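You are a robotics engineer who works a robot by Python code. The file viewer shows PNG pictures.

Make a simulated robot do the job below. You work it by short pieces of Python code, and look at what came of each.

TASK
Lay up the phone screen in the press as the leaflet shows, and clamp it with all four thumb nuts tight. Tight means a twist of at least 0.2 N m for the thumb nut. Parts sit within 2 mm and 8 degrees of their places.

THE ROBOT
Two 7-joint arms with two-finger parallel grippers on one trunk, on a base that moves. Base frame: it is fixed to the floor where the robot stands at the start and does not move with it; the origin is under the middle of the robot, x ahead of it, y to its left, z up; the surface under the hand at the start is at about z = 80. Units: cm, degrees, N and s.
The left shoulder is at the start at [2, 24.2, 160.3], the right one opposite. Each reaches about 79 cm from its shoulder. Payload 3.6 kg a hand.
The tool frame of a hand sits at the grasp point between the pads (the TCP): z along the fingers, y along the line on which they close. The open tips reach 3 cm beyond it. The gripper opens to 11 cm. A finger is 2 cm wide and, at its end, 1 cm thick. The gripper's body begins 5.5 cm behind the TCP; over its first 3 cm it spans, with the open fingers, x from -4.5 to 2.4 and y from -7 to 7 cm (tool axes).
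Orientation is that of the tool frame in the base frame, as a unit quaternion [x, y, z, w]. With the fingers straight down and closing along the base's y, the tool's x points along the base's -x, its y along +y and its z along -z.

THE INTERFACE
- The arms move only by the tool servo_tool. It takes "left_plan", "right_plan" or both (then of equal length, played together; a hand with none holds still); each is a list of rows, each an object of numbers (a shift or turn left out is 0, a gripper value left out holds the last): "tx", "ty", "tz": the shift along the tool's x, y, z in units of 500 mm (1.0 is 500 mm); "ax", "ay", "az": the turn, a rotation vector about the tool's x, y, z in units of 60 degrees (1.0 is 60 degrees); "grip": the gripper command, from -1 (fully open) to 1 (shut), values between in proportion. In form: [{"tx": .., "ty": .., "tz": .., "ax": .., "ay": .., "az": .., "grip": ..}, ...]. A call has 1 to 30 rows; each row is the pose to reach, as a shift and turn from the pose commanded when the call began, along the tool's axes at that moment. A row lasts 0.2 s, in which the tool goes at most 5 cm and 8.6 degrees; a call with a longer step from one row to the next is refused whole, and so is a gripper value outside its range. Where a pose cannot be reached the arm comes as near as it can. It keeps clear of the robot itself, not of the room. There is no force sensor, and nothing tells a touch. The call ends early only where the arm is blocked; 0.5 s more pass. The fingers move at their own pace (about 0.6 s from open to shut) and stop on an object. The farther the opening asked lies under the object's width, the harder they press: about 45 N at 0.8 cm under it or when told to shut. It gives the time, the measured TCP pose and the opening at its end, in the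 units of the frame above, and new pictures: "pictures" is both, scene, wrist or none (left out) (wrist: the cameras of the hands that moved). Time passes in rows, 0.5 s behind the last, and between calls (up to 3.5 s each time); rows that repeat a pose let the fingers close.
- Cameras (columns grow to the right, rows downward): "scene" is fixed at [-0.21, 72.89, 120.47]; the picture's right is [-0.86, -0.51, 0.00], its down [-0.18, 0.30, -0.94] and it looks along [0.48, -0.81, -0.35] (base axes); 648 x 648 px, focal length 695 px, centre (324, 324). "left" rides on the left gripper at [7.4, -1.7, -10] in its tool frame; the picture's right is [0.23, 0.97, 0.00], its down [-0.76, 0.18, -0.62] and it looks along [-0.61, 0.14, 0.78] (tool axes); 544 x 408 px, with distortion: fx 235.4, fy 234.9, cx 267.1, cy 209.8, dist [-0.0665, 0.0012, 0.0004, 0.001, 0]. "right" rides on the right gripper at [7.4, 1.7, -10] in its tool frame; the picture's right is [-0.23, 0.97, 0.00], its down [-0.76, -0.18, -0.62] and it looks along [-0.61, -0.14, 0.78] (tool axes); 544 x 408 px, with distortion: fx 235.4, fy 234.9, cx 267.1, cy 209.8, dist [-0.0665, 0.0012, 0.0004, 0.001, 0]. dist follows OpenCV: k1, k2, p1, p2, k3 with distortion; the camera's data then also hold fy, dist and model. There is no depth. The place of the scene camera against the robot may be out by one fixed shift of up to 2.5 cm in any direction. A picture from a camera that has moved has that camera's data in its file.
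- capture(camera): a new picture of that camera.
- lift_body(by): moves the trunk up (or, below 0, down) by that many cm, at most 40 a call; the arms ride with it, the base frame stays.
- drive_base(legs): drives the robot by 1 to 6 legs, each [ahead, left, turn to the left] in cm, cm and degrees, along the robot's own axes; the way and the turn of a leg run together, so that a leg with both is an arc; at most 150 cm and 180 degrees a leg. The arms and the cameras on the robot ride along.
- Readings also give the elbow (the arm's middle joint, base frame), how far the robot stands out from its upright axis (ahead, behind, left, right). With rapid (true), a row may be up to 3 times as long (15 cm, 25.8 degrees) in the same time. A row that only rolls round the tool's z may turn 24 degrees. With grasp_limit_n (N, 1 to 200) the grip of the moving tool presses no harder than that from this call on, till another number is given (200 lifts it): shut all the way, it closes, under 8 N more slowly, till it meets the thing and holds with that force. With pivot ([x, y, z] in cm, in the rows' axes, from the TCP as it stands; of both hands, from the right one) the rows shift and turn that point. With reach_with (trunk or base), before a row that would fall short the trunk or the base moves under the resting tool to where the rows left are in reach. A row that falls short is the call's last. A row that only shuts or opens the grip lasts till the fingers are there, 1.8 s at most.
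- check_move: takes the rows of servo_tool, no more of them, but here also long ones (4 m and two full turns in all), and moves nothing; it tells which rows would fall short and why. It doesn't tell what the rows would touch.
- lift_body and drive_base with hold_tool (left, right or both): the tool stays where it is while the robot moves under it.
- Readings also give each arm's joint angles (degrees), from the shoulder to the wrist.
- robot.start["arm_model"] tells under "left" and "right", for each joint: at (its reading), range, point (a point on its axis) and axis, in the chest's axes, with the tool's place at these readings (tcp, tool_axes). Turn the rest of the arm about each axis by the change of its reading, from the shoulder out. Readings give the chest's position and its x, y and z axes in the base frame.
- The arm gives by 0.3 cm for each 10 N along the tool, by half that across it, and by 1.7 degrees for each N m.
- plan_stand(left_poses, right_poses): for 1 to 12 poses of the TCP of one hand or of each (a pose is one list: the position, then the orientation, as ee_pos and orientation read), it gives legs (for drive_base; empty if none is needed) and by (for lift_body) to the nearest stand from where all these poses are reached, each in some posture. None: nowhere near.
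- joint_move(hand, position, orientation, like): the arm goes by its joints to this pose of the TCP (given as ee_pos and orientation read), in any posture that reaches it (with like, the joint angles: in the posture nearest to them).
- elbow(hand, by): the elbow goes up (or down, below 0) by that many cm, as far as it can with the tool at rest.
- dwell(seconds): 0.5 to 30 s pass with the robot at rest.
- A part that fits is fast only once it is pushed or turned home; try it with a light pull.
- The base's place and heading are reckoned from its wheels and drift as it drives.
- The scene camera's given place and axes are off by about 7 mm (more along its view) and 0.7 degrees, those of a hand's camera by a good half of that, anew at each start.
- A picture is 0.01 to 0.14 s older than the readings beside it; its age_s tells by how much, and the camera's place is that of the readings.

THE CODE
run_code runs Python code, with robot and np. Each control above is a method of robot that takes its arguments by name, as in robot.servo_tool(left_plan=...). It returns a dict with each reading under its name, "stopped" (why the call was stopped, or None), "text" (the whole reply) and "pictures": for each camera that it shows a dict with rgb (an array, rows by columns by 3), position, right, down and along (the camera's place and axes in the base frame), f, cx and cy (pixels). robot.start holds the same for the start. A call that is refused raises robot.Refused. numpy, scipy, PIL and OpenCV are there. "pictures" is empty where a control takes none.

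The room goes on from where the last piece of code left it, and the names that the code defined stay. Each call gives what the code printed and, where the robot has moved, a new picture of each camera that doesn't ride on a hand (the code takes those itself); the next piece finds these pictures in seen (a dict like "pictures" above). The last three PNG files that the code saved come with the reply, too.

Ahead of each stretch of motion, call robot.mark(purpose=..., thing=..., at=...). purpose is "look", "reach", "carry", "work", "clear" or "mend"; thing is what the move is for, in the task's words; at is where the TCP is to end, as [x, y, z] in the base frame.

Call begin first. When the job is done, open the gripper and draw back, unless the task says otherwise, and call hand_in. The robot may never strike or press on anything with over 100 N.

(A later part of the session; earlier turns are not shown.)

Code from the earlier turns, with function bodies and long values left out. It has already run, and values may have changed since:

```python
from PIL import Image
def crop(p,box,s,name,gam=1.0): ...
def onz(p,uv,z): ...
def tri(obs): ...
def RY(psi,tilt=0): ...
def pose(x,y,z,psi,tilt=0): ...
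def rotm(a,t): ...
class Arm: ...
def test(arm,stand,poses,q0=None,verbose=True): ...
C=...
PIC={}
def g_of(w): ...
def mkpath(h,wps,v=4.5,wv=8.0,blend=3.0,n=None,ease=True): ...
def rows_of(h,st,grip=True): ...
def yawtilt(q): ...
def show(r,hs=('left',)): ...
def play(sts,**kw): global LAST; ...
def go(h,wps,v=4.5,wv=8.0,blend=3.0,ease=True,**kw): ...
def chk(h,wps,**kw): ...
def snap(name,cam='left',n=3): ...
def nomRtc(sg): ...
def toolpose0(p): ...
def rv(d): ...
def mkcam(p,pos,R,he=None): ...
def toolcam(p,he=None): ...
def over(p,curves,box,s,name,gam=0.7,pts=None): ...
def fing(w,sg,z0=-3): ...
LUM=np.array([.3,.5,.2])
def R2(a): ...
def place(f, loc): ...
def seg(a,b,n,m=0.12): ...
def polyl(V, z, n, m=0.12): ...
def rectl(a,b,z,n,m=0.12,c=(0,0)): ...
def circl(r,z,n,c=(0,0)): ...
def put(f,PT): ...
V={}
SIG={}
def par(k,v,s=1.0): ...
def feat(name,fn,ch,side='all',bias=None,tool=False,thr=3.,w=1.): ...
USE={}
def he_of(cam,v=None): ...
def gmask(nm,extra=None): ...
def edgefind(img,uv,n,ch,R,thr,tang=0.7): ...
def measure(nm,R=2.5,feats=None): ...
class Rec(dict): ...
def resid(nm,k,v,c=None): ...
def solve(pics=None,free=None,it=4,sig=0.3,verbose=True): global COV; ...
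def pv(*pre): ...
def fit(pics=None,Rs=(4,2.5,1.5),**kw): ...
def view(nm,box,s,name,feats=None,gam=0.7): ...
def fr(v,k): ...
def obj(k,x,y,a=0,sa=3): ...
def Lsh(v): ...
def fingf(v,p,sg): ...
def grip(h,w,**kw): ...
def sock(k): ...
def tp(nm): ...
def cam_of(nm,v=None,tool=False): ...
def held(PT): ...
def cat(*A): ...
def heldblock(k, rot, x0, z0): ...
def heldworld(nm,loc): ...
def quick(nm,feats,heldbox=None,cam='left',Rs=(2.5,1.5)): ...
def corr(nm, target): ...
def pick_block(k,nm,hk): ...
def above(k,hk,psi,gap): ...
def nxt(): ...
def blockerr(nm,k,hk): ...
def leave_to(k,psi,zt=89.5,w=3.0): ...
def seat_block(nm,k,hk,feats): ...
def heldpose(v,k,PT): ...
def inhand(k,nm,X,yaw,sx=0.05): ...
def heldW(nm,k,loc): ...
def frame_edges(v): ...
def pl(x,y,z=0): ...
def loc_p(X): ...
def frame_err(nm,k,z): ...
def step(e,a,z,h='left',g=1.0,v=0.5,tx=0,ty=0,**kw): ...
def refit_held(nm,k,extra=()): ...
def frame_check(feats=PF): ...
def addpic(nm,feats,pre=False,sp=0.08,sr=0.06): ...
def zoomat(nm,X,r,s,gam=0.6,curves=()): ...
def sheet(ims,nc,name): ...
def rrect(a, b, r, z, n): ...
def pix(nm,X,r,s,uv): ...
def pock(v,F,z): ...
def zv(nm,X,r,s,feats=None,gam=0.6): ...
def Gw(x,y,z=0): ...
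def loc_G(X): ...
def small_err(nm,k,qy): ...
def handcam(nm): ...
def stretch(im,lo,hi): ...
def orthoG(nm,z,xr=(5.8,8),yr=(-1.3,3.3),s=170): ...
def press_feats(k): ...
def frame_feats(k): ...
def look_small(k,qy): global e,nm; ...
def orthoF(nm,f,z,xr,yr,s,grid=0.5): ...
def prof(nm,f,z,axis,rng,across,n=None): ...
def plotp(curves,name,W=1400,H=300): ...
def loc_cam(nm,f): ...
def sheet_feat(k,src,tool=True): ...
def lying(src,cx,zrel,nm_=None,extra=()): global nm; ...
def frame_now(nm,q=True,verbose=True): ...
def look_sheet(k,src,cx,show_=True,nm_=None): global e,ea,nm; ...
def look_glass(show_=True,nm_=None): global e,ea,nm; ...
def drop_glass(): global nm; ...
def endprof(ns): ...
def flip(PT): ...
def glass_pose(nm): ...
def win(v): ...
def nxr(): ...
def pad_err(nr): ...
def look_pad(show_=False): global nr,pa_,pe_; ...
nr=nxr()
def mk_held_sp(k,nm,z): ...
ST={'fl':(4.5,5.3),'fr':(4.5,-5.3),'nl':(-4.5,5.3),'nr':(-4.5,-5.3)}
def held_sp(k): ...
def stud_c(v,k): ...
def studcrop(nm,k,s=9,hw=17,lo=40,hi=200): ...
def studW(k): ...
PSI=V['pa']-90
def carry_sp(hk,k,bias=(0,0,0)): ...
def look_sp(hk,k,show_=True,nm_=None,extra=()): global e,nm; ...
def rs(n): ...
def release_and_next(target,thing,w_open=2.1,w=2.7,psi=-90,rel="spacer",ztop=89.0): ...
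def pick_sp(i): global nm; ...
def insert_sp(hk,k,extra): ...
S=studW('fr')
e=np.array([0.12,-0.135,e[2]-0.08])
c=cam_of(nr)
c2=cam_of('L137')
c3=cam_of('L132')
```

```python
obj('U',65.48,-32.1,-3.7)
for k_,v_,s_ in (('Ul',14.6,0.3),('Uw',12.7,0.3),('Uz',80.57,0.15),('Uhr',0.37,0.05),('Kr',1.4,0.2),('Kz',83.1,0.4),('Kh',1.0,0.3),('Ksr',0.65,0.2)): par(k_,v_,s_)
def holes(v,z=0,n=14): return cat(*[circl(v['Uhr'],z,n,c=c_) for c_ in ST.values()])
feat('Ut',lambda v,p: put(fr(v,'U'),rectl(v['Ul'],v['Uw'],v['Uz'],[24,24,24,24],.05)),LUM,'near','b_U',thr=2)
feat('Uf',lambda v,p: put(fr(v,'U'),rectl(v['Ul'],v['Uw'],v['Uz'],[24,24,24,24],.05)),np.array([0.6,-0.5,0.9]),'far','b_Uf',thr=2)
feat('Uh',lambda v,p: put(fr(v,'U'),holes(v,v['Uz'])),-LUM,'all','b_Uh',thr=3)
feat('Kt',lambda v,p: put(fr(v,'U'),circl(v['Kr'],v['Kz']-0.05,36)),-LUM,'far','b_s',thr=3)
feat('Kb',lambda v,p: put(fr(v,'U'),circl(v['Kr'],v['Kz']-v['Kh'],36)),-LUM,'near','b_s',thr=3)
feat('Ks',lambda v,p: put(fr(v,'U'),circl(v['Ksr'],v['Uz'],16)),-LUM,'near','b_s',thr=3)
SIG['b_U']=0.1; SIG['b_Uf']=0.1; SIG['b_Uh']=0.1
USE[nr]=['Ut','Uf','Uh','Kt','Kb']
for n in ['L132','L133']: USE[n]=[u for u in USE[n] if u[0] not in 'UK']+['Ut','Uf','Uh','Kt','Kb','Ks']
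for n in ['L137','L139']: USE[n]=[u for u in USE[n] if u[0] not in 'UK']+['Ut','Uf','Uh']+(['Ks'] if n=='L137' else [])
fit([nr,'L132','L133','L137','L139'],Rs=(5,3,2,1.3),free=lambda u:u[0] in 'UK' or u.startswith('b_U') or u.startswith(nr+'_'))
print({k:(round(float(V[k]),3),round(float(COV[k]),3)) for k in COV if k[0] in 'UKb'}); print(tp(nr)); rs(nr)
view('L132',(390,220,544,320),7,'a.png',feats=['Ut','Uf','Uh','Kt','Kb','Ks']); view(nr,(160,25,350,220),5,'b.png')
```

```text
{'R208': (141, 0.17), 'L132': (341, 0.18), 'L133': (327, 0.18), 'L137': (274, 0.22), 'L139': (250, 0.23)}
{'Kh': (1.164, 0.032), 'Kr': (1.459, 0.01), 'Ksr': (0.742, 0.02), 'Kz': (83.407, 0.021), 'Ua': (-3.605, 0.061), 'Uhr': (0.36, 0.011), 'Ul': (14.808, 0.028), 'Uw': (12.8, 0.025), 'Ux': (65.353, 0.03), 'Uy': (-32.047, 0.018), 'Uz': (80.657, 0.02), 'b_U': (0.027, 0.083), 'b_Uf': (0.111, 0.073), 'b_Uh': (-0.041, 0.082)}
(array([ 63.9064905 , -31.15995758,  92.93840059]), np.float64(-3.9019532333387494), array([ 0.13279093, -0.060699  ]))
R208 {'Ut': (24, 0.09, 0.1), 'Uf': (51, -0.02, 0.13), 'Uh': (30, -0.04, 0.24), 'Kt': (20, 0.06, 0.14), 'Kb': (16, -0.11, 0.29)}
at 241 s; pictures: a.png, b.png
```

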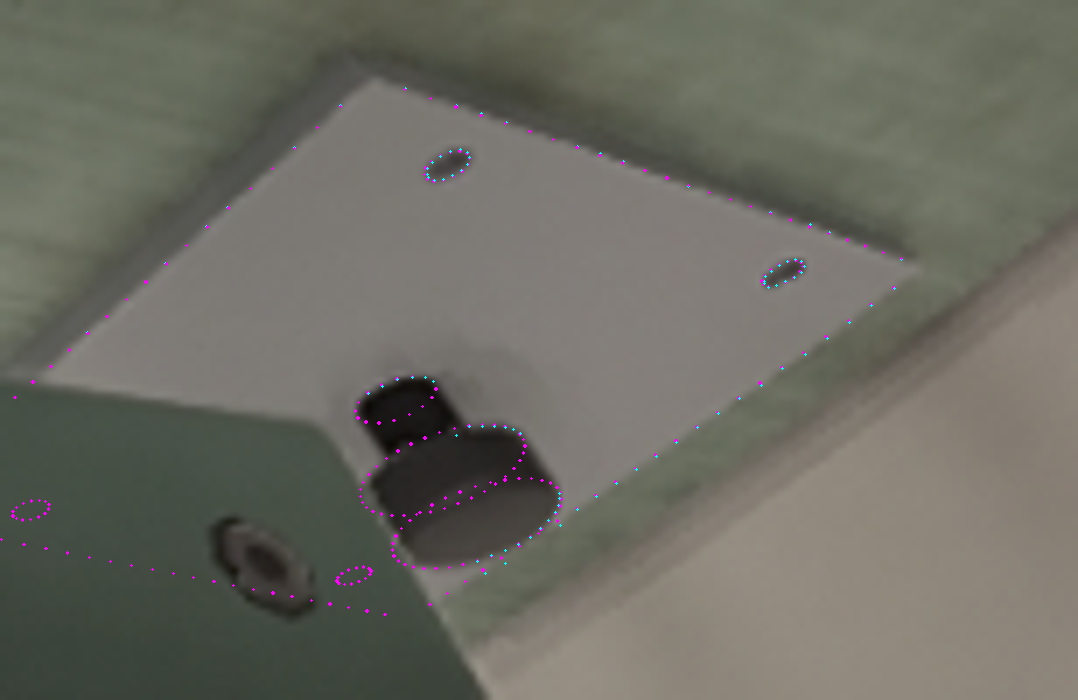

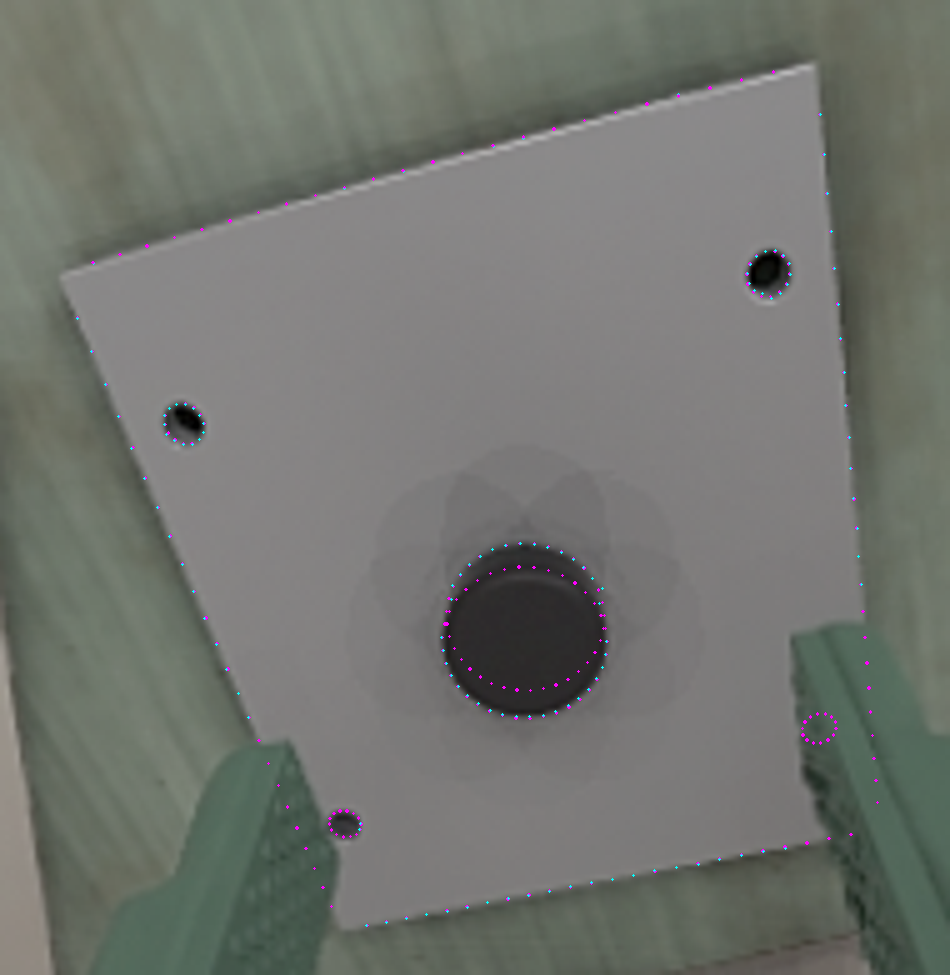

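```python
snap('S139','scene',n=6)
a=crop(PIC['S139'],(350,375,445,460),6,'a.png',gam=0.8); b=crop(PIC['L119'],(215,205,275,260),9,'a.png',gam=0.8)
I=Image.new('RGB',(a.width+b.width,max(a.height,b.height))); I.paste(a,(0,0)); I.paste(b,(a.width,0)); I.save('a.png')
crop(PIC['S139'],(100,270,305,420),6,'b.png',gam=0.8)
print([ (k,np.round(PIC[k]['cmd']['p'],1).tolist()) for k in PIC if k in USE and any(u.startswith('n') and u[1].isdigit() for u in USE[k])])
print(robot.start['arm_model']['left']['range'])
chk('right',[dict(p=[65.35,-32.05,88],psi=-3.6),dict(p=[65.35,-32.05,84.5])])
```

```text
[('L0', [38.1, 15.6, 110.0]), ('L1', [35.5, 20.3, 97.0]), ('L2', [35.4, 19.9, 97.1]), ('L3', [35.4, 19.9, 97.1]), ('L4', [35.4, 19.9, 97.0]), ('L5', [35.7, 20.5, 88.0]), ('L6', [35.7, 20.5, 88.0]), ('L7', [37.8, 12.6, 84.1]), ('L8', [33.6, -12.7, 87.0]), ('L9', [33.5, -12.7, 85.6]), ('L10', [33.5, -12.7, 84.4]), ('L11', [33.5, -12.7, 83.9]), ('L12', [33.5, -12.7, 84.7]), ('L13', [33.5, -12.7, 85.0]), ('L14', [33.5, -12.7, 84.4]), ('L15', [35.7, 24.8, 86.6]), ('L15g', [35.7, 24.7, 84.1]), ('L16', [34.0, -19.9, 86.0]), ('L17', [33.9, -20.0, 85.5]), ('L18', [33.9, -19.9, 84.5]), ('L19', [35.7, 29.1, 86.2]), ('L19g', [35.8, 29.2, 84.3]), ('L26', [35.7, 33.6, 86.2]), ('L26g', [35.8, 33.7, 84.3]), ('L35', [41.4, -15.8, 86.5]), ('L36', [41.4, -15.7, 85.9]), ('L37', [41.4, -15.8, 85.5]), ('L38', [41.5, -15.7, 84.3]), ('L39', [34.8, 3.8, 85.3]), ('L40', [34.8, 3.8, 84.1]), ('L41', [34.6, 3.8, 84.1]), ('L42', [34.6, 3.8, 84.2]), ('L43', [34.7, 3.8, 84.2]), ('L44', [34.7, 3.8, 84.1]), ('L45', [34.7, 3.8, 84.1]), ('L72', [34.8, 8.6, 85.0]), ('L73', [34.7, 8.6, 84.3]), ('L74', [34.7, 8.6, 84.3]), ('L75', [34.7, 8.6, 84.3]), ('L76', [34.7, 8.6, 84.3])]
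[[-66.0, 170.0], [-23.0, 147.0], [-147.0, 147.0], [2.0, 144.0], [-164.0, 164.0], [-164.0, 164.0], [-172.0, 172.0]]
every row is in reach
at 241 s; pictures: scene, a.png, b.png
```

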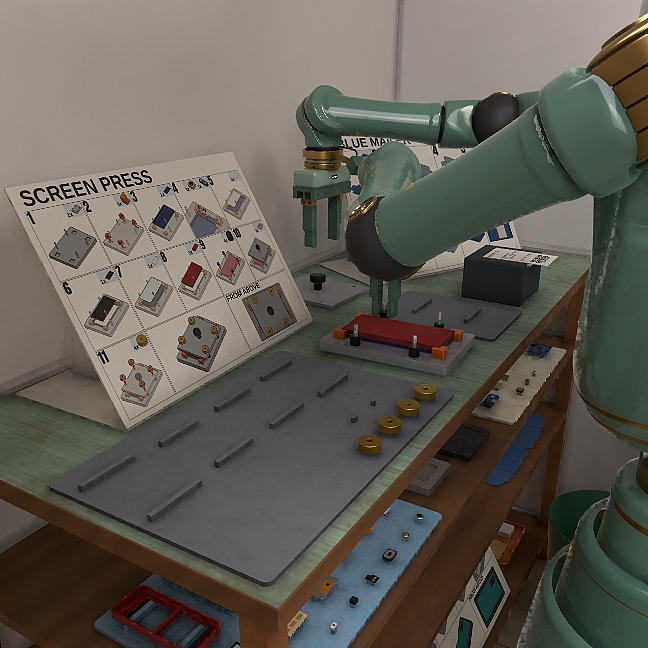

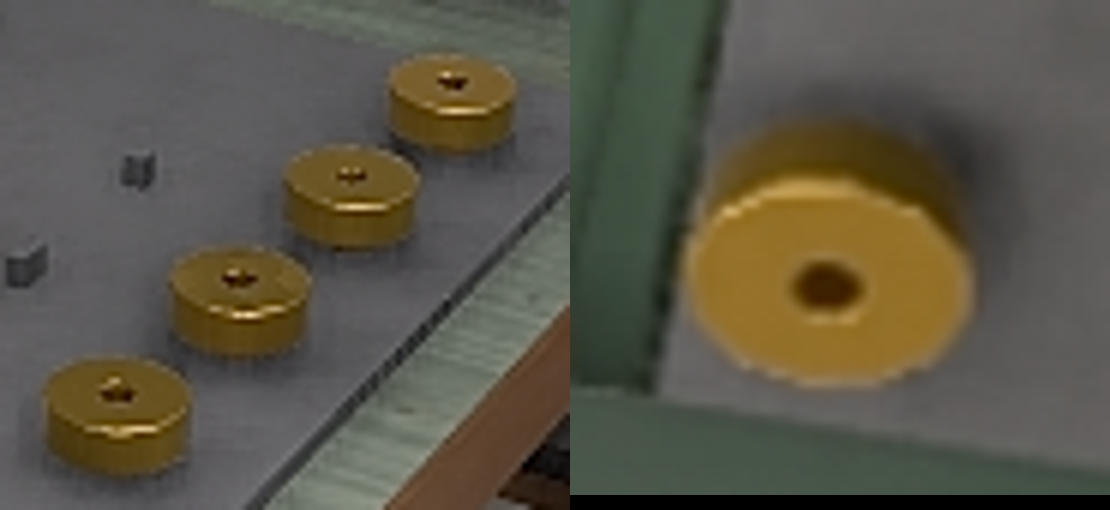

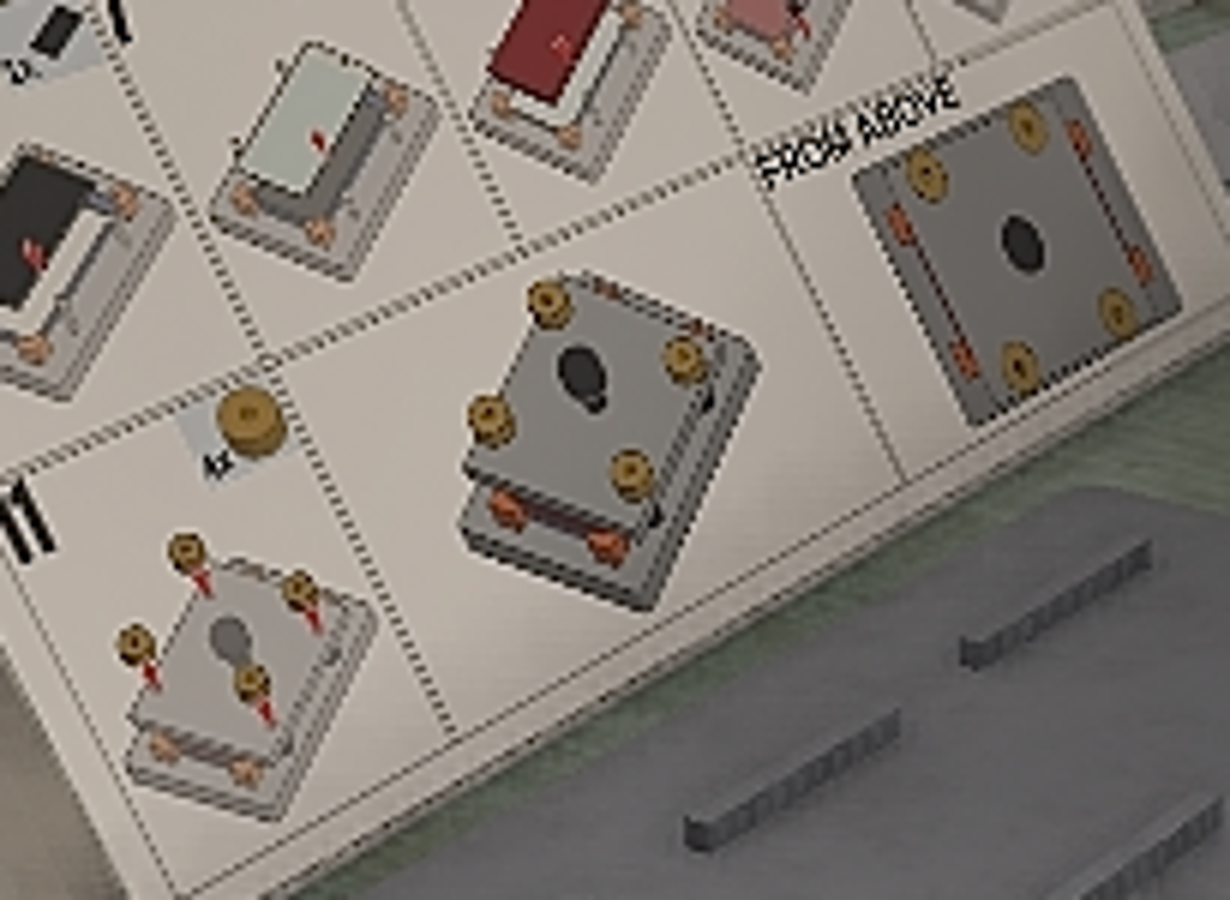

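```python
robot.mark(purpose="clear", thing="spacer", at=list(C['left']['p']+[0,0,3]))
grip('left',2.1)
robot.mark(purpose="reach", thing="top plate knob", at=[V['Ux'],V['Uy'],84.6])
p=C['left']['p']; T=np.array([V['n0x']-0.08,V['n0y']-0.05,85.6]); u=(T-p)*[1,1,0]; u/=np.linalg.norm(u)
sl=mkpath('left',[dict(p=[p[0],p[1],89.4],v=2.0,blend=1.0),dict(p=np.r_[(p+u*5)[:2],90.0],w=3.8,blend=2.5),dict(p=np.r_[(T-u*2)[:2],89.5],psi=-90,blend=2.0),dict(p=T+[0,0,1.5],v=2.2,blend=0.7),dict(p=T,v=1.2)])
d=np.array([V['Ux'],V['Uy'],0])-tp(nr)[0]; K=C['right']['p']+d; K[2]=86.9
sr=mkpath('right',[dict(p=K+[0,0,2],psi=-3.7,w=4.2,blend=1.5),dict(p=K,v=2.5)],n=len(sl))
play({'left':sl,'right':sr})
nr=nxr(); t=quick(nr,['Ut','Uf','Uh','Kt','Kb'],cam='right',Rs=(6,3,1.5)); view(nr,(100,0,460,290),3.2,'a.png')
nm=nxt(); snap(nm); crop(PIC[nm],(150,40,400,280),4,'b.png',gam=0.8)
```

```text
left t 241.3 cmd [ 46.11 -20.82  85.77] -86.6 err [ 0.02 -0.18  0.  ] yaw -86.6 lean [-0.25  0.07] w 2.12 q [64.8, -5.7, -69.3, 72.6, 93.5, -123.8, 25.2] elb [33.64, 4.93, 101.92] chest [5.49, -13.28, 118.32] 
left t 244.9 cmd [30.64 13.57 85.6 ] -90.0 err [-0.11  0.06 -0.14] yaw -90.32 lean [-0.08 -0.08] w 3.84 q [34.9, 65.9, -52.9, 138.2, 93.9, -110.8, 9.6] elb [15.62, 38.4, 105.64] chest [5.36, -13.23, 118.37] 
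right t 244.9 cmd [ 65.45 -32.19  86.9 ] -3.7 err [-0.03 -0.03 -0.12] yaw -3.78 lean [-0.34  0.01] w 4.46 q [81.3, 6.9, -65.1, 27.1, 94.3, -102.4, 53.5] elb [37.27, -38.47, 109.58] chest [5.36, -13.23, 118.37] 
{'R209': (138, 0.3)}
R209 pos [ 65.47  -32.225  86.826] yaw -3.88 lean [-0.39 -0.03] true-cmd [ 0.02 -0.04 -0.07]
at 245 s; pictures: scene, a.png, b.png
```

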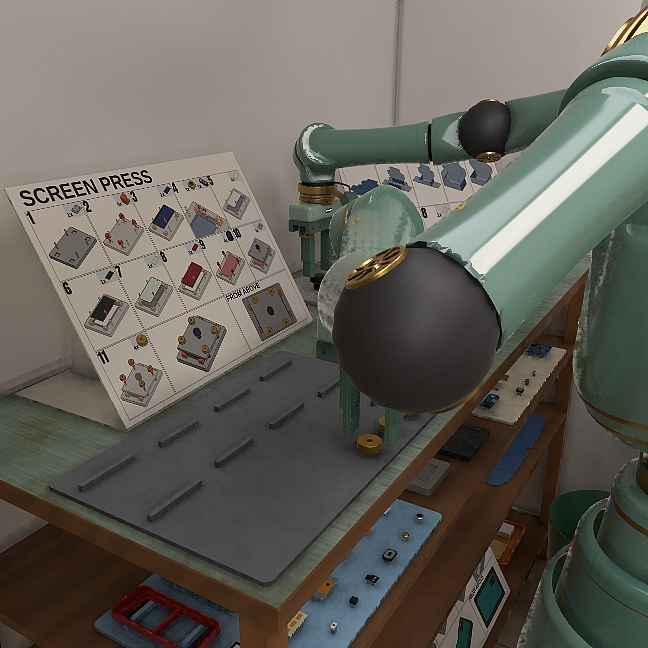

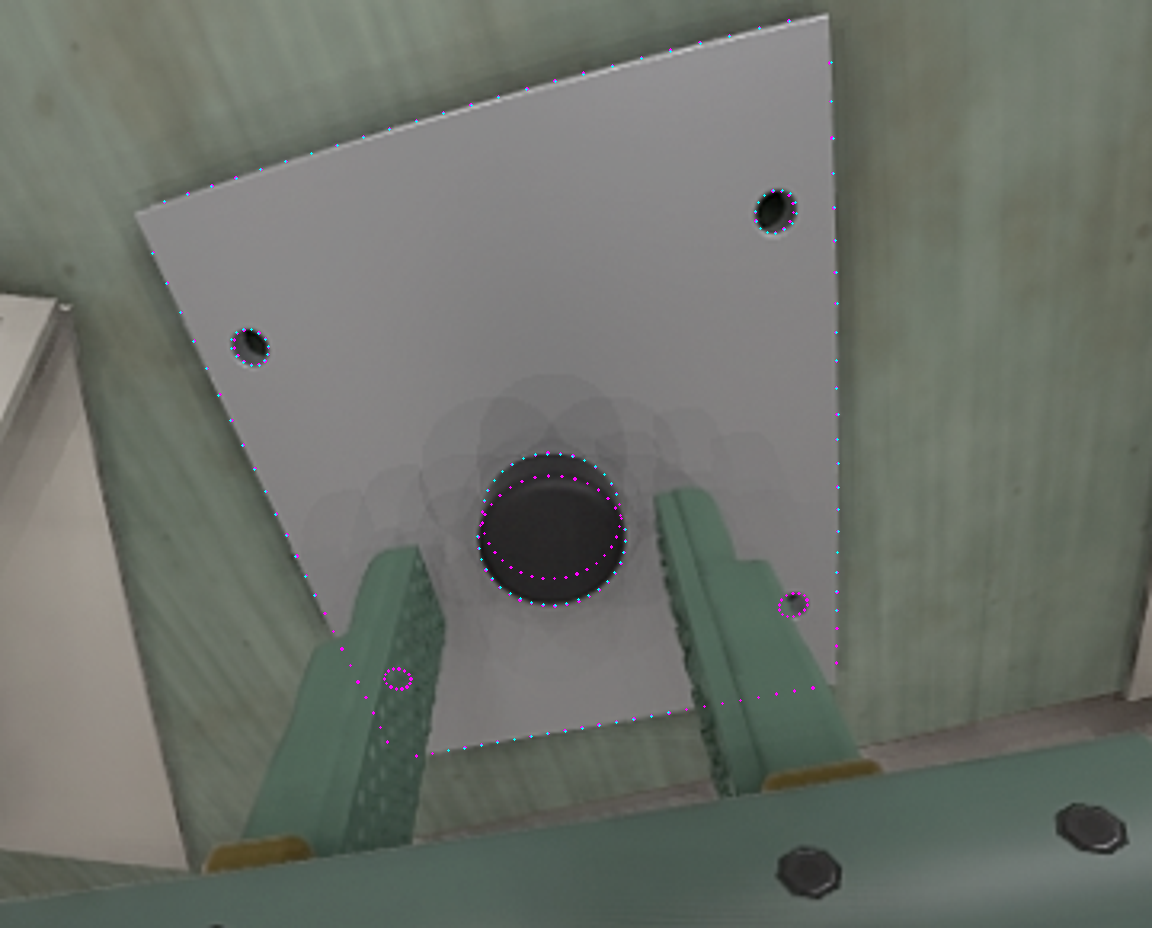

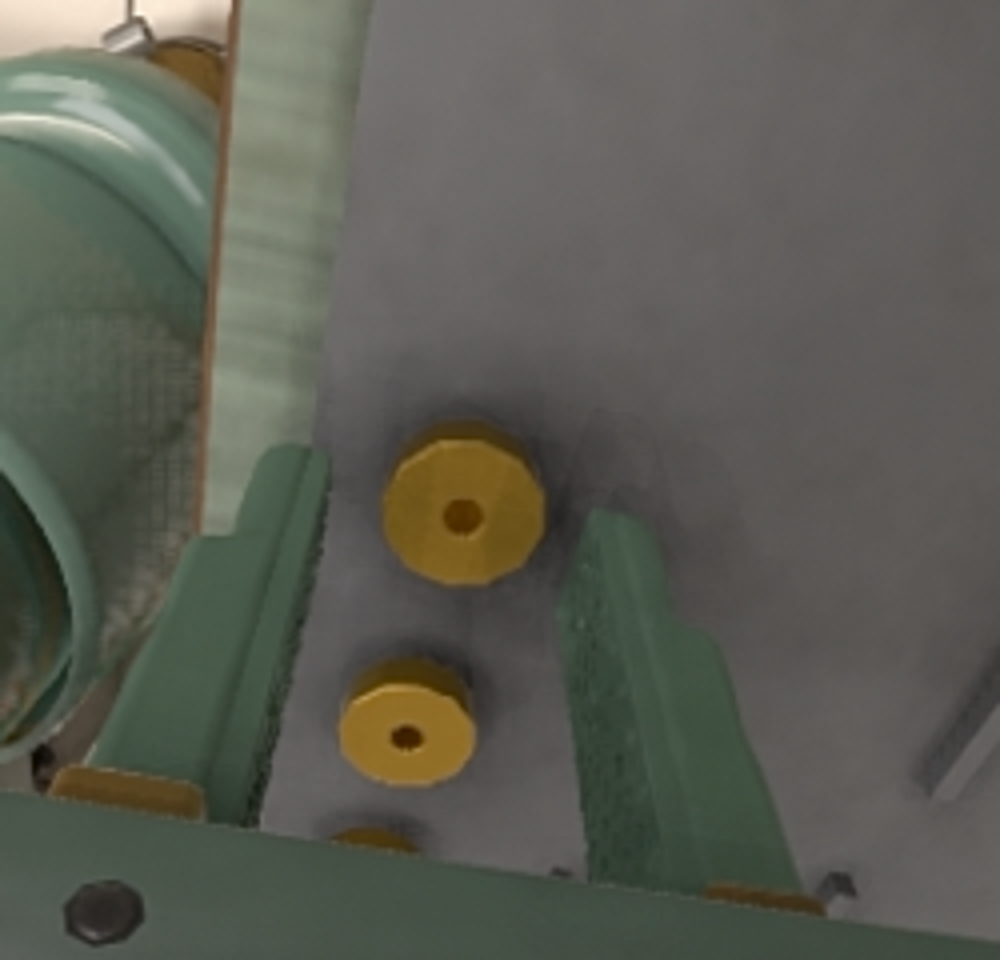

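```python
print(nm)
def gon(a,z,n=3,m=0.25):
    R_=a/np.cos(np.pi/12); th=np.radians(15+30*np.arange(12)); return polyl(np.c_[R_*np.cos(th),R_*np.sin(th)],z,[n]*12,m)
par('nuta',1.27,0.05); par('nuth',1.1,0.2); par('nutZ',81.6,0.15); par('nutH',0.29,0.04)
YB=np.array([0.5,0.3,-0.8])
for i in range(4):
    par(f'N{i}x',V[f'n{i}x'],0.2); par(f'N{i}y',V[f'n{i}y'],0.2); par(f'N{i}a',0,1.5)
    feat(f'N{i}t',lambda v,p,i=i: put(fr(v,f'N{i}'),gon(v['nuta'],v['nutZ'])),YB,'far','b_N',thr=3)
    feat(f'N{i}n',lambda v,p,i=i: put(fr(v,f'N{i}'),gon(v['nuta']-0.03,v['nutZ'])),LUM,'near',None,thr=3,w=0.5)
    feat(f'N{i}b',lambda v,p,i=i: put(fr(v,f'N{i}'),gon(v['nuta'],v['nutZ']-v['nuth'])),YB,'near','b_N',thr=2)
    feat(f'N{i}h',lambda v,p,i=i: put(fr(v,f'N{i}'),circl(v['nutH'],v['nutZ'],16)),-LUM,'all',None,thr=3)
SIG['b_N']=0.15
NF=lambda *I: [f'N{i}{a}' for i in I for a in 'tbh']
addpic(nm,NF(0,1))
ps=[nm,'L119','L39','L72','L5','L8']
for n in ps[1:]: USE[n]=[u for u in USE[n] if not (u[0] in 'nN' and u[1].isdigit())]
USEold={n:list(USE[n]) for n in ps[1:]}
for n in ps[1:]: USE[n]=NF(0,1,2,3)
fit(ps,Rs=(4,2.5,1.3),free=lambda u:u[0]=='N' or u in('nuta','nuth','nutZ','nutH','b_N') or u.startswith(nm+'_'))
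print({k:(round(float(V[k]),3),round(float(COV[k]),3)) for k in COV if k[0] in 'Nnb'}); print(tp(nm))
for n in ps: rs(n)
view(nm,(200,110,330,260),7,'b.png')
```

```text
L140
{'L140': (94, 0.18), 'L119': (33, 0.44), 'L39': (127, 0.2), 'L72': (126, 0.21), 'L5': (127, 0.24), 'L8': (164, 0.26)}
{'N0a': (-0.966, 0.983), 'N0x': (30.723, 0.004), 'N0y': (13.605, 0.004), 'N1a': (0.712, 1.009), 'N1x': (30.725, 0.004), 'N1y': (8.611, 0.004), 'N2a': (0.247, 1.192), 'N2x': (30.729, 0.005), 'N2y': (3.618, 0.006), 'N3a': (-0.18, 1.212), 'N3x': (30.725, 0.006), 'N3y': (-1.385, 0.006), 'b_N': (0.058, 0.094), 'nutH': (0.324, 0.002), 'nutZ': (81.694, 0.004), 'nuta': (1.285, 0.007), 'nuth': (0.875, 0.01)}
(array([30.55712333, 13.6664348 , 85.4388463 ]), np.float64(-90.3986163005421), array([-0.10426284, -0.1276515 ]))
L140 {'N0t': (18, -0.21, 0.2), 'N0b': (12, 0.06, 0.55), 'N0h': (16, 0.01, 0.12), 'N1t': (18, -0.06, 0.13), 'N1b': (14, -0.0, 0.21), 'N1h': (16, 0.18, 0.1)}
L119 {'N0t': (6, 0.2, 0.19), 'N0b': (11, -0.24, 0.13), 'N0h': (16, 0.37, 0.43)}
L39 {'N0t': (18, -0.02, 0.15), 'N0b': (15, 0.15, 0.22), 'N0h': (16, -0.14, 0.15), 'N1t': (15, -0.04, 0.15), 'N1b': (11, 0.03, 0.23), 'N1h': (16, -0.12, 0.1), 'N2t': (8, -0.04, 0.12), 'N2b': (6, -0.07, 0.17), 'N2h': (12, -0.18, 0.13), 'N3t': (6, -0.17, 0.15), 'N3b': (4, 0.0, 0.12)}
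L72 {'N0t': (12, 0.0, 0.22), 'N0b': (10, 0.03, 0.28), 'N0h': (16, -0.08, 0.11), 'N1t': (12, 0.13, 0.12), 'N1b': (8, 0.07, 0.18), 'N1h': (16, -0.17, 0.13), 'N3t': (18, 0.07, 0.15), 'N3b': (18, 0.11, 0.46), 'N3h': (16, 0.19, 0.1)}
L5 {'N0t': (21, -0.25, 0.27), 'N0b': (6, 1.51, 0.57), 'N0h': (16, -0.2, 0.16), 'N1t': (18, -0.21, 0.23), 'N1b': (13, 0.0, 0.44), 'N1h': (16, 0.02, 0.11), 'N2t': (5, -0.3, 0.22), 'N2b': (16, 0.05, 0.32), 'N2h': (16, 0.09, 0.13)}
L8 {'N0t': (3, -0.01, 0.07), 'N0b': (10, -0.15, 0.31), 'N1t': (18, 0.05, 0.14), 'N1b': (18, 0.1, 0.37), 'N1h': (16, 0.26, 0.12), 'N2t': (18, -0.0, 0.18), 'N2b': (17, 0.11, 0.29), 'N2h': (16, 0.17, 0.13), 'N3t': (18, -0.17, 0.21), 'N3b': (14, 0.22, 0.31), 'N3h': (16, 0.03, 0.16)}
at 245 s; pictures: b.png
```

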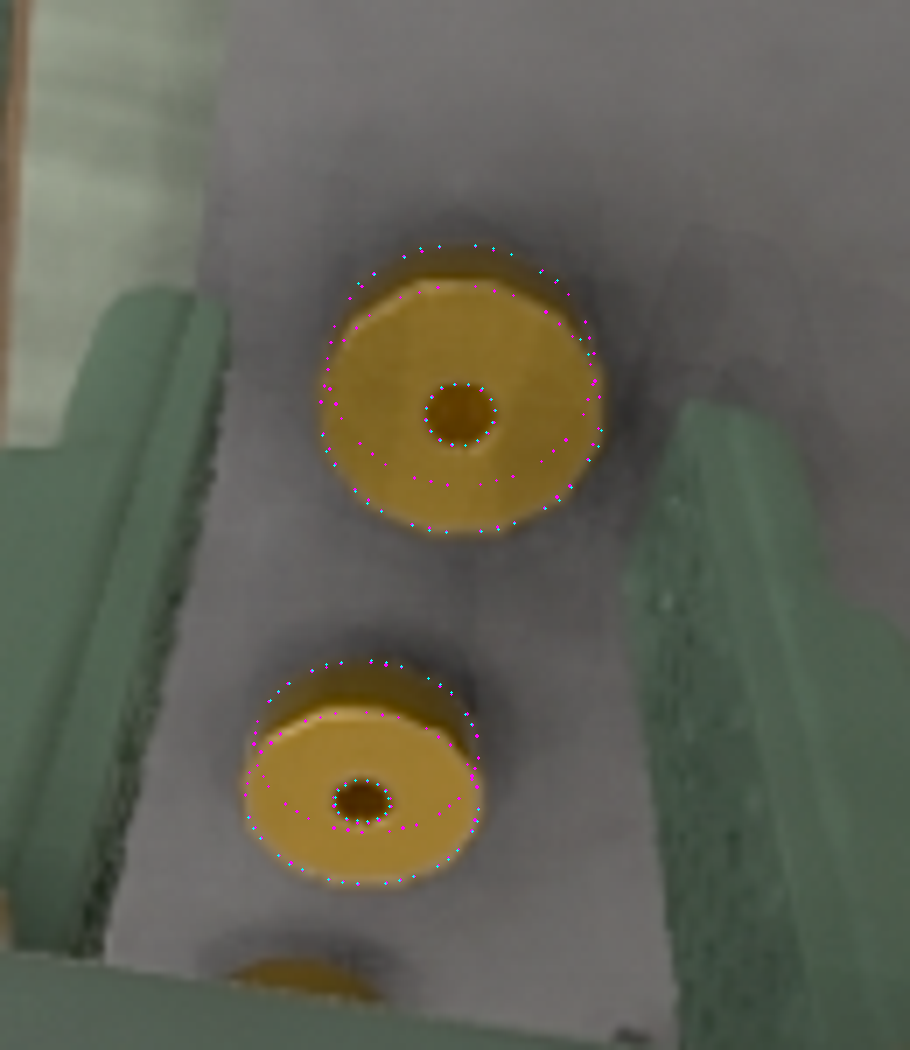

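```python
dl=np.array([V['N0x'],V['N0y'],84.0])-tp(nm)[0]; dr=np.array([V['Ux'],V['Uy'],84.75])-tp(nr)[0]; print(dl,dr)
sr=mkpath('right',[dict(dp=dr*[0.9,0.9,1],w=3.9,psi=-3.6)],v=0.8); sl=mkpath('left',[dict(dp=dl*[0.75,0.75,1],w=3.4)],n=len(sr))
play({'left':sl,'right':sr})
nr=nxr(); t=quick(nr,['Ut','Uf','Uh','Kt','Kb'],cam='right',Rs=(4,2.5,1.5)); print(np.array([V['Ux'],V['Uy'],84.75])-t[0])
nm=nxt(); t2=quick(nm,NF(0,1),Rs=(4,2.5,1.3)); print(np.array([V['N0x'],V['N0y'],84.0])-t2[0])
```

```text
[ 0.16636742 -0.0616816  -1.4388463 ] [-0.1170105   0.17798295 -2.07601188]
left t 246.4 cmd [30.76 13.52 84.16] -90.0 err [-0.04 -0.01  0.1 ] yaw -90.0 lean [-0.32  0.  ] w 3.56 q [33.7, 64.7, -53.4, 136.4, 91.5, -109.6, 8.4] elb [15.43, 38.04, 104.72] chest [5.37, -13.22, 118.37] 
right t 246.4 cmd [ 65.34 -32.03  84.82] -3.6 err [-0.03 -0.16 -0.17] yaw -3.67 lean [-0.   -0.11] w 4.14 q [79.8, 5.7, -65.5, 24.9, 92.1, -98.6, 50.8] elb [37.32, -37.74, 109.07] chest [5.37, -13.22, 118.37] 
{'R210': (108, 0.21)}
R210 pos [ 65.277 -32.008  84.726] yaw -3.53 lean [ 0.03 -0.08] true-cmd [-0.06  0.02 -0.1 ]
[ 0.07643061 -0.03891305  0.02414638]
{'L141': (96, 0.16)}
L141 pos [30.74  13.544 84.209] yaw -90.14 lean [-0.32 -0.07] true-cmd [-0.02  0.02  0.05]
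[-0.01679119  0.06026161 -0.20878026]
at 246 s; pictures: scene
```

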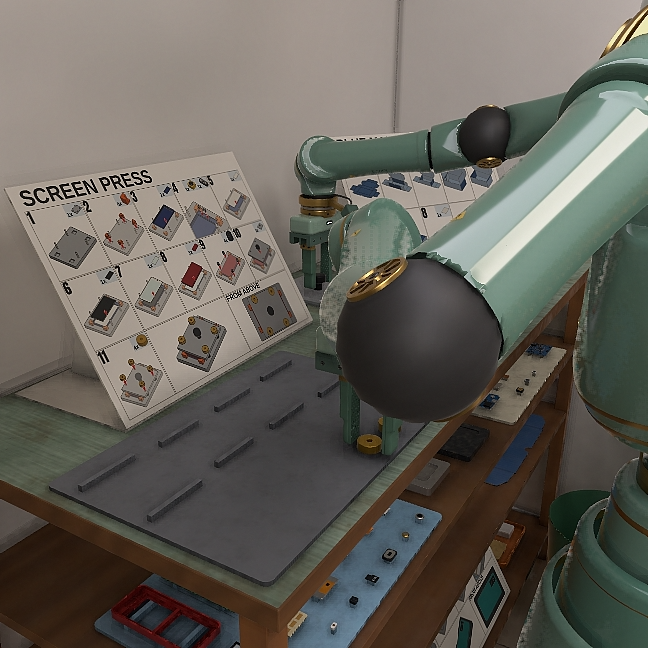

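```python
grip('right',0.0,grasp_limit_n=35)
loc=R2(-t[1])@(np.array([V['Ux'],V['Uy']])-t[0][:2])
for s,v_,sg in zip('xyzrpa',[loc[0],0,V['Uz']-t[0][2],0,0.0,0],[0.1,0.05,0.06,0.4,0.6,0.6]): par('hU'+s,v_,sg)
feat('hUe',lambda v,p: heldpose(v,'hU',rectl(v['Ul'],v['Uw'],0,[24,24,24,24],.05)),np.array([0.6,-0.5,0.9]),'all','b_Uf',tool=True,thr=2)
feat('hUh',lambda v,p: heldpose(v,'hU',cat(*[circl(v['Uhr'],0,18,c=ST[k]) for k in('nl','nr')])),-LUM,'all','b_Uh',tool=True,thr=3)
feat('hUk',lambda v,p: heldpose(v,'hU',circl(v['Kr'],v['Kz']-0.05-v['Uz'],36)),-LUM,'near','b_s',tool=True,thr=3,w=0.5)
feat('hUb',lambda v,p: heldpose(v,'hU',circl(v['Kr'],v['Kz']-v['Kh']-v['Uz'],36)),-LUM,'far','b_s',tool=True,thr=3,w=0.5)
HU=['hUe','hUh','hUk','hUb']
nr=nxr(); snap(nr,'right'); addpic(nr,HU); fit([nr],Rs=(3,2,1.3),free=lambda u:u in ['hU'+s for s in 'xyzrpa'])
print({s:(round(float(V['hU'+s]),3),round(float(COV['hU'+s]),3)) for s in 'xyzrpa'}); rs(nr); view(nr,(80,0,460,290),3.2,'a.png')
```

```text
right t 248.4 cmd [ 65.34 -32.03  84.82] -3.6 err [-0.15 -0.1  -0.18] yaw -3.78 lean [-0.23 -0.11] w 2.93 q [79.8, 5.7, -65.4, 24.8, 92.1, -98.7, 50.8] elb [37.49, -38.16, 108.92] chest [5.5, -13.16, 118.29] 
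{'R211': (154, 0.26)}
{'x': (0.137, 0.005), 'y': (-0.013, 0.006), 'z': (-4.037, 0.01), 'r': (-0.052, 0.137), 'p': (-0.051, 0.115), 'a': (-0.086, 0.061)}
R211 {'hUe': (83, 0.02, 0.19), 'hUh': (36, -0.21, 0.32), 'hUk': (19, 0.22, 0.21), 'hUb': (16, -0.3, 0.52)}
at 248 s; pictures: scene, a.png
```

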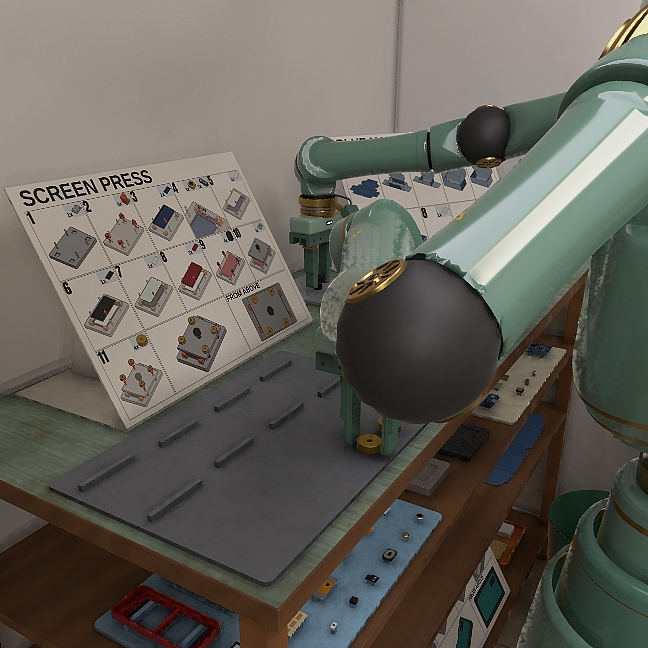

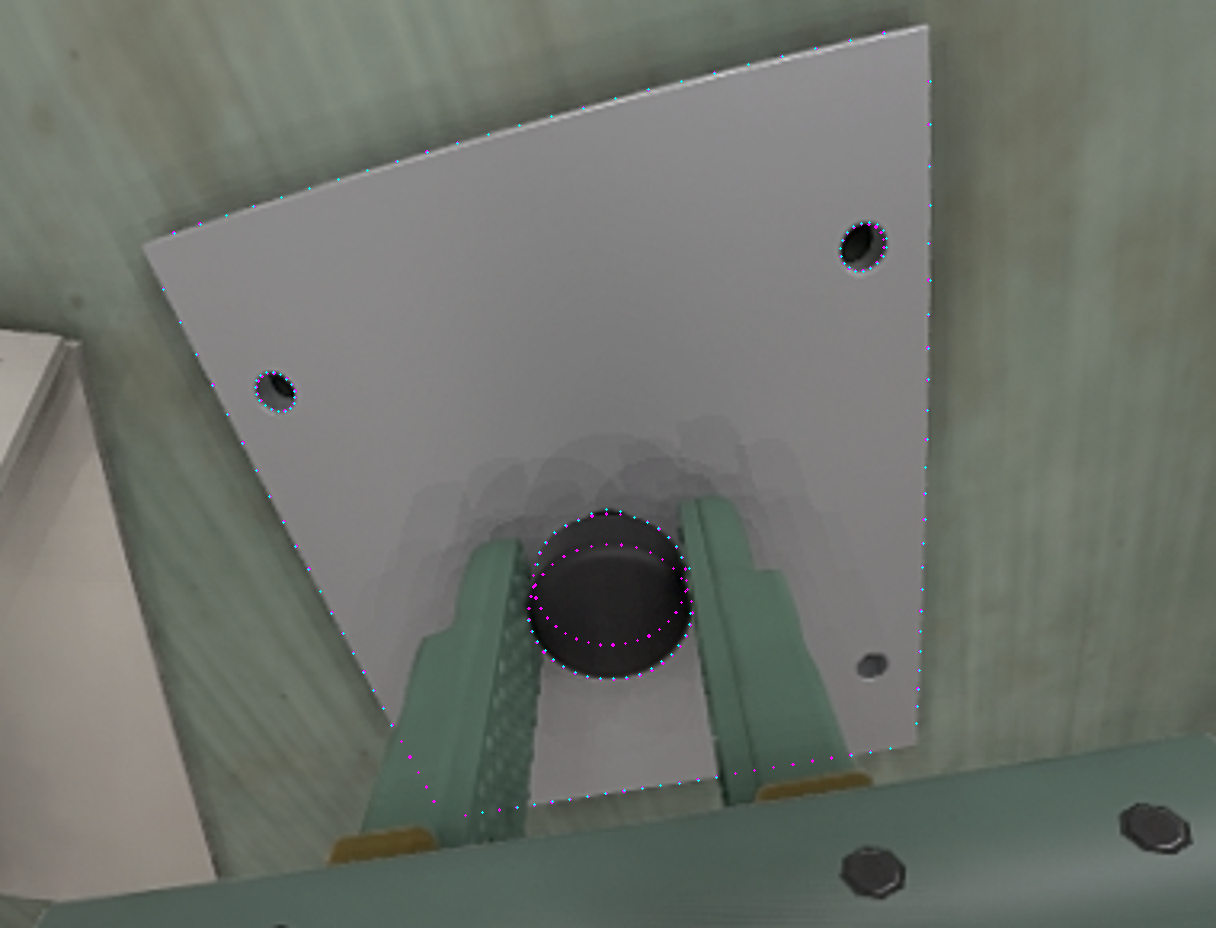

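```python
c=cam_of('R208')
print(onz(c,np.array([(827,5),(823,388),(1003,358),(305,197),(345,460),(0,172)])/2.,80.0).round(1))
c=cam_of('L137'); print(onz(c,np.array([(972,345),(1305,50)])/2.4,80.0).round(1))
c=cam_of('L127'); print(onz(c,np.array([(842,570),(1205,0)])/2.4,80.0).round(1))
off=R2(V['pa'])@np.array([V['hUx'],V['hUy']]); TP=np.r_[np.array([V['px'],V['py']])-off,V['stz']+0.35+0.68-V['hUz']]; print(TP)
wr=[dict(dp=[-0.1,0,1.5],v=1.2,blend=0.7),dict(p=[62.5,-31.8,91.0],v=3.0,blend=3),dict(p=[46.5,-28.0,91.3],v=4.0,blend=5),dict(p=[TP[0]+0.3,TP[1]-1.0,91.3],psi=V['pa'],v=3.0,blend=1.0),dict(p=TP+[0,0,0.7],v=1.2,blend=0.3),dict(p=TP,v=0.6)]
sr=mkpath('right',wr); print(np.round(sr[:,:4],1)); chk('right',wr)
```

```text
[[ 57.9 -17.9  80. ]
 [ 76.8 -17.2  80. ]
 [ 77.7  -6.4  80. ]
 [ 58.5 -40.7  80. ]
 [ 73.7 -47.7  80. ]
 [ 51.9 -54.7  80. ]]
[[ 58.  -18.   80. ]
 [ 62.4  -6.4  80. ]]
[[ 58.1 -18.4  80. ]
 [ 57.5   3.8  80. ]]
[ 41.1895337  -15.77144206  89.62408   ]
[[ 65.3 -32.   85.5  -3.6]
 [ 64.5 -32.   87.5  -3.6]
 [ 62.7 -31.8  90.   -3.6]
 [ 59.4 -31.1  91.1  -3.6]
 [ 55.5 -30.1  91.1  -3.6]
 [ 51.6 -29.2  91.2  -3.6]
 [ 48.1 -27.8  91.3  -3.2]
 [ 45.7 -25.5  91.3  -2. ]
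 [ 44.2 -22.8  91.3  -0.4]
 [ 43.  -20.1  91.3   1.3]
 [ 41.8 -17.4  91.3   3. ]
 [ 41.3 -16.   90.6   3.4]
 [ 41.2 -15.8  89.9   3.4]
 [ 41.2 -15.8  89.6   3.4]]
every row is in reach
at 248 s; pictures: scene
```

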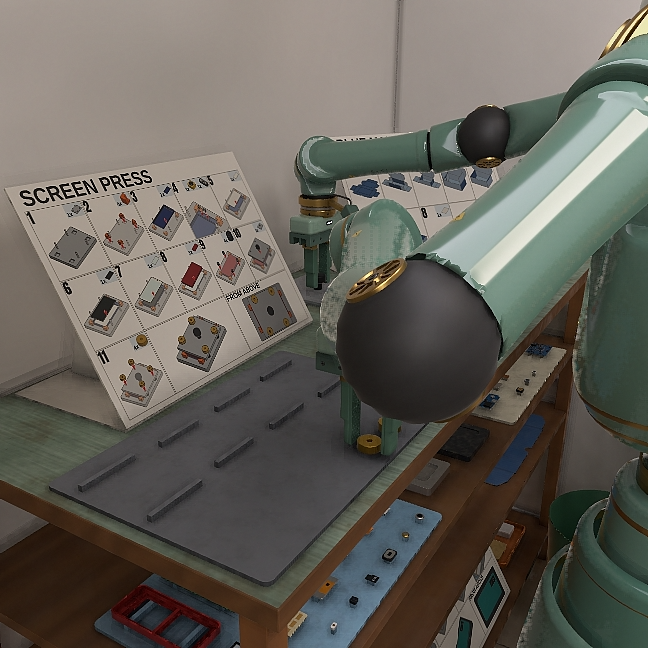

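```python
robot.mark(purpose="carry", thing="top plate", at=[TP[0],TP[1],87.6])
sl=mkpath('left',[dict(dp=[0.0,0.04,-0.2],w=3.2)],n=len(sr))
play({'left':sl,'right':sr})
PLBOX=[((-7.55,7.3),(-6.4,6.4),(4.0,4.7)),((-1.7,1.4),(-1.5,1.5),(1.2,4.0))]
def plate_err(nr):
    out=[]
    for k in ST:
        h=heldW(nr,'hU',[ST[k][0],ST[k][1],-0.68])[0]; out.append(h-studW(k))
    out=np.array(out); c=loc_p(heldW(nr,'hU',[[0,0,0],[-7,0,0],[7,0,0]])); d=c[2]-c[1]; a=np.degrees(np.arctan2(d[1],d[0]))
    print(nr,'holes off stud tips',dict(zip(ST,out.round(2).tolist())),'mean',out.mean(0).round(3),'yaw',round(a,2),'top z',round(c[0,2]+V['pz'],2)); return out.mean(0),a
def look_plate(show_=True,fs=('pt','ptn','knlo','knro')):
    global nr,pe_,pa_
    nr=nxr(); quick(nr,list(fs),heldbox=PLBOX,cam='right',Rs=(5,3,1.5))
    USE[nr]+=HU; fit([nr],Rs=(3,2,1.3),free=lambda u:u in ['hU'+s for s in 'xyzrpa']); print({s:round(float(V['hU'+s]),3) for s in 'xyzrpa'})
    pe_,pa_=plate_err(nr)
    if show_: view(nr,(60,0,480,290),3,'a.png',feats=USE[nr]+['Tnl','Tnr'])
look_plate()
nm=nxt(); t2=quick(nm,NF(0,1),Rs=(4,2.5,1.3)); print(np.array([V['N0x'],V['N0y'],84.0])-t2[0])
```

```text
left t 252.2 cmd [30.76 13.56 83.96] -90.0 err [-0.16 -0.   -0.13] yaw -90.0 lean [-0.24  0.24] w 3.25 q [33.4, 64.6, -53.6, 136.2, 90.9, -109.4, 8.2] elb [15.63, 38.01, 104.79] chest [5.46, -13.14, 118.3] 
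right t 252.2 cmd [ 41.19 -15.77  89.62] 3.4 err [-0.05 -0.02 -0.01] yaw 3.55 lean [-0.34 -0.13] w 2.93 q [74.6, 17.3, -80.5, 104.7, 109.5, -120.6, 121.8] elb [35.78, -43.84, 105.92] chest [5.46, -13.14, 118.3] 
{'R212': (24, 0.13)}
R212 pos [ 41.203 -15.718  89.636] yaw 3.53 lean [-0.14 -0.2 ] true-cmd [0.01 0.05 0.01]
{'R212': (172, 0.33)}
{'x': 0.165, 'y': -0.014, 'z': -4.042, 'r': -0.037, 'p': -0.525, 'a': -0.064}
R212 holes off stud tips {'fl': [0.04, 0.04, 0.36], 'fr': [0.05, 0.05, 0.41], 'nl': [0.02, 0.03, 0.31], 'nr': [0.03, 0.04, 0.35]} mean [0.032 0.045 0.356] yaw 0.06 top z 85.59
{'L142': (86, 0.21)}
L142 pos [30.722 13.587 83.905] yaw -89.97 lean [-0.24  0.07] true-cmd [-0.04  0.02 -0.06]
[0.00162117 0.01762924 0.09505588]
at 252 s; pictures: scene, a.png
```

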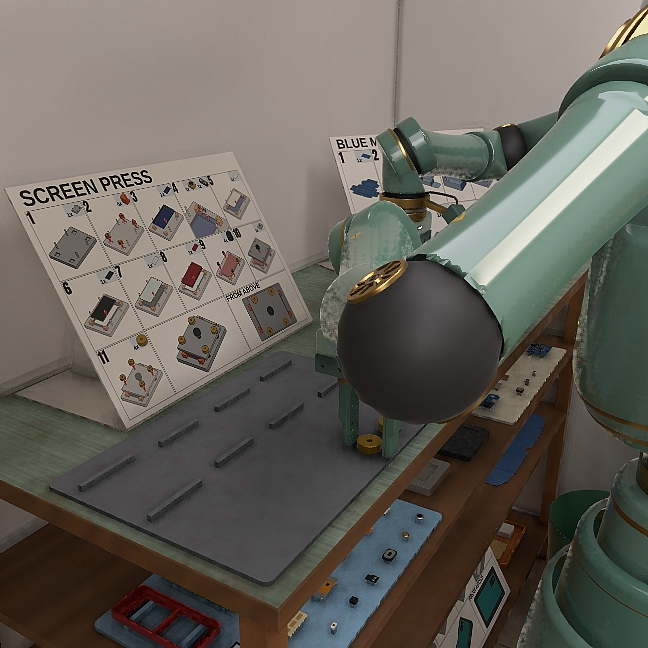

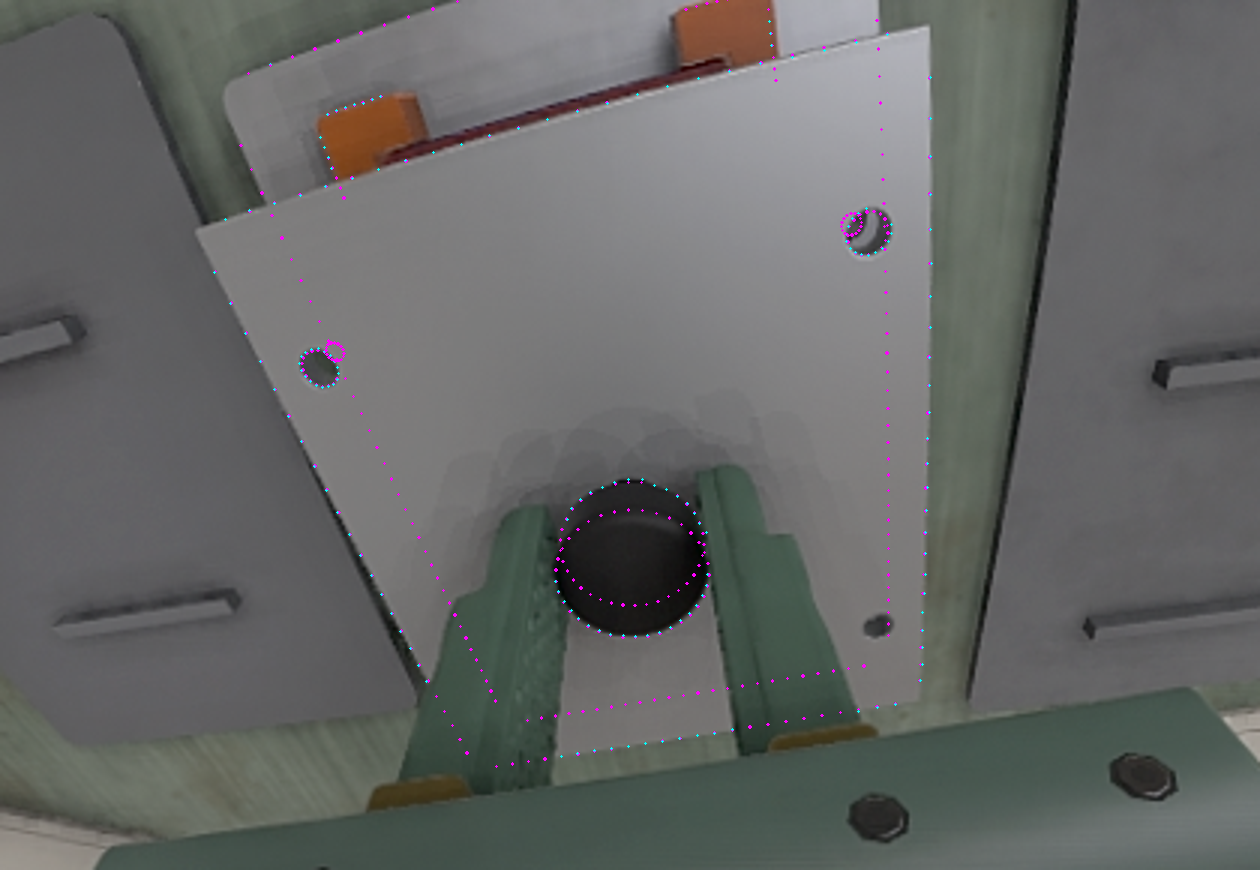

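```python
go('right',[dict(dp=[-0.02,-0.05,-0.2],blend=0.1),dict(dp=[0,0,-0.5])],v=0.3)
look_plate()
```

```text
right t 253.9 cmd [ 41.17 -15.82  88.92] 3.4 err [-0.05 -0.02  0.09] yaw 3.44 lean [-0.23 -0.12] w 2.93 q [73.6, 17.4, -80.7, 104.6, 108.2, -120.0, 121.2] elb [35.51, -44.38, 105.68] chest [5.45, -13.14, 118.3] 
{'R213': (22, 0.19)}
R213 pos [ 41.108 -15.789  88.949] yaw 3.51 lean [-0.12 -0.15] true-cmd [-0.06  0.03  0.03]
{'R213': (173, 0.3)}
{'x': 0.161, 'y': -0.012, 'z': -4.041, 'r': -0.044, 'p': -0.497, 'a': -0.052}
R213 holes off stud tips {'fl': [-0.06, -0.02, -0.32], 'fr': [-0.05, -0.01, -0.28], 'nl': [-0.08, -0.03, -0.38], 'nr': [-0.07, -0.02, -0.34]} mean [-0.065 -0.02  -0.329] yaw 0.05 top z 84.91
at 254 s; pictures: scene, a.png
```

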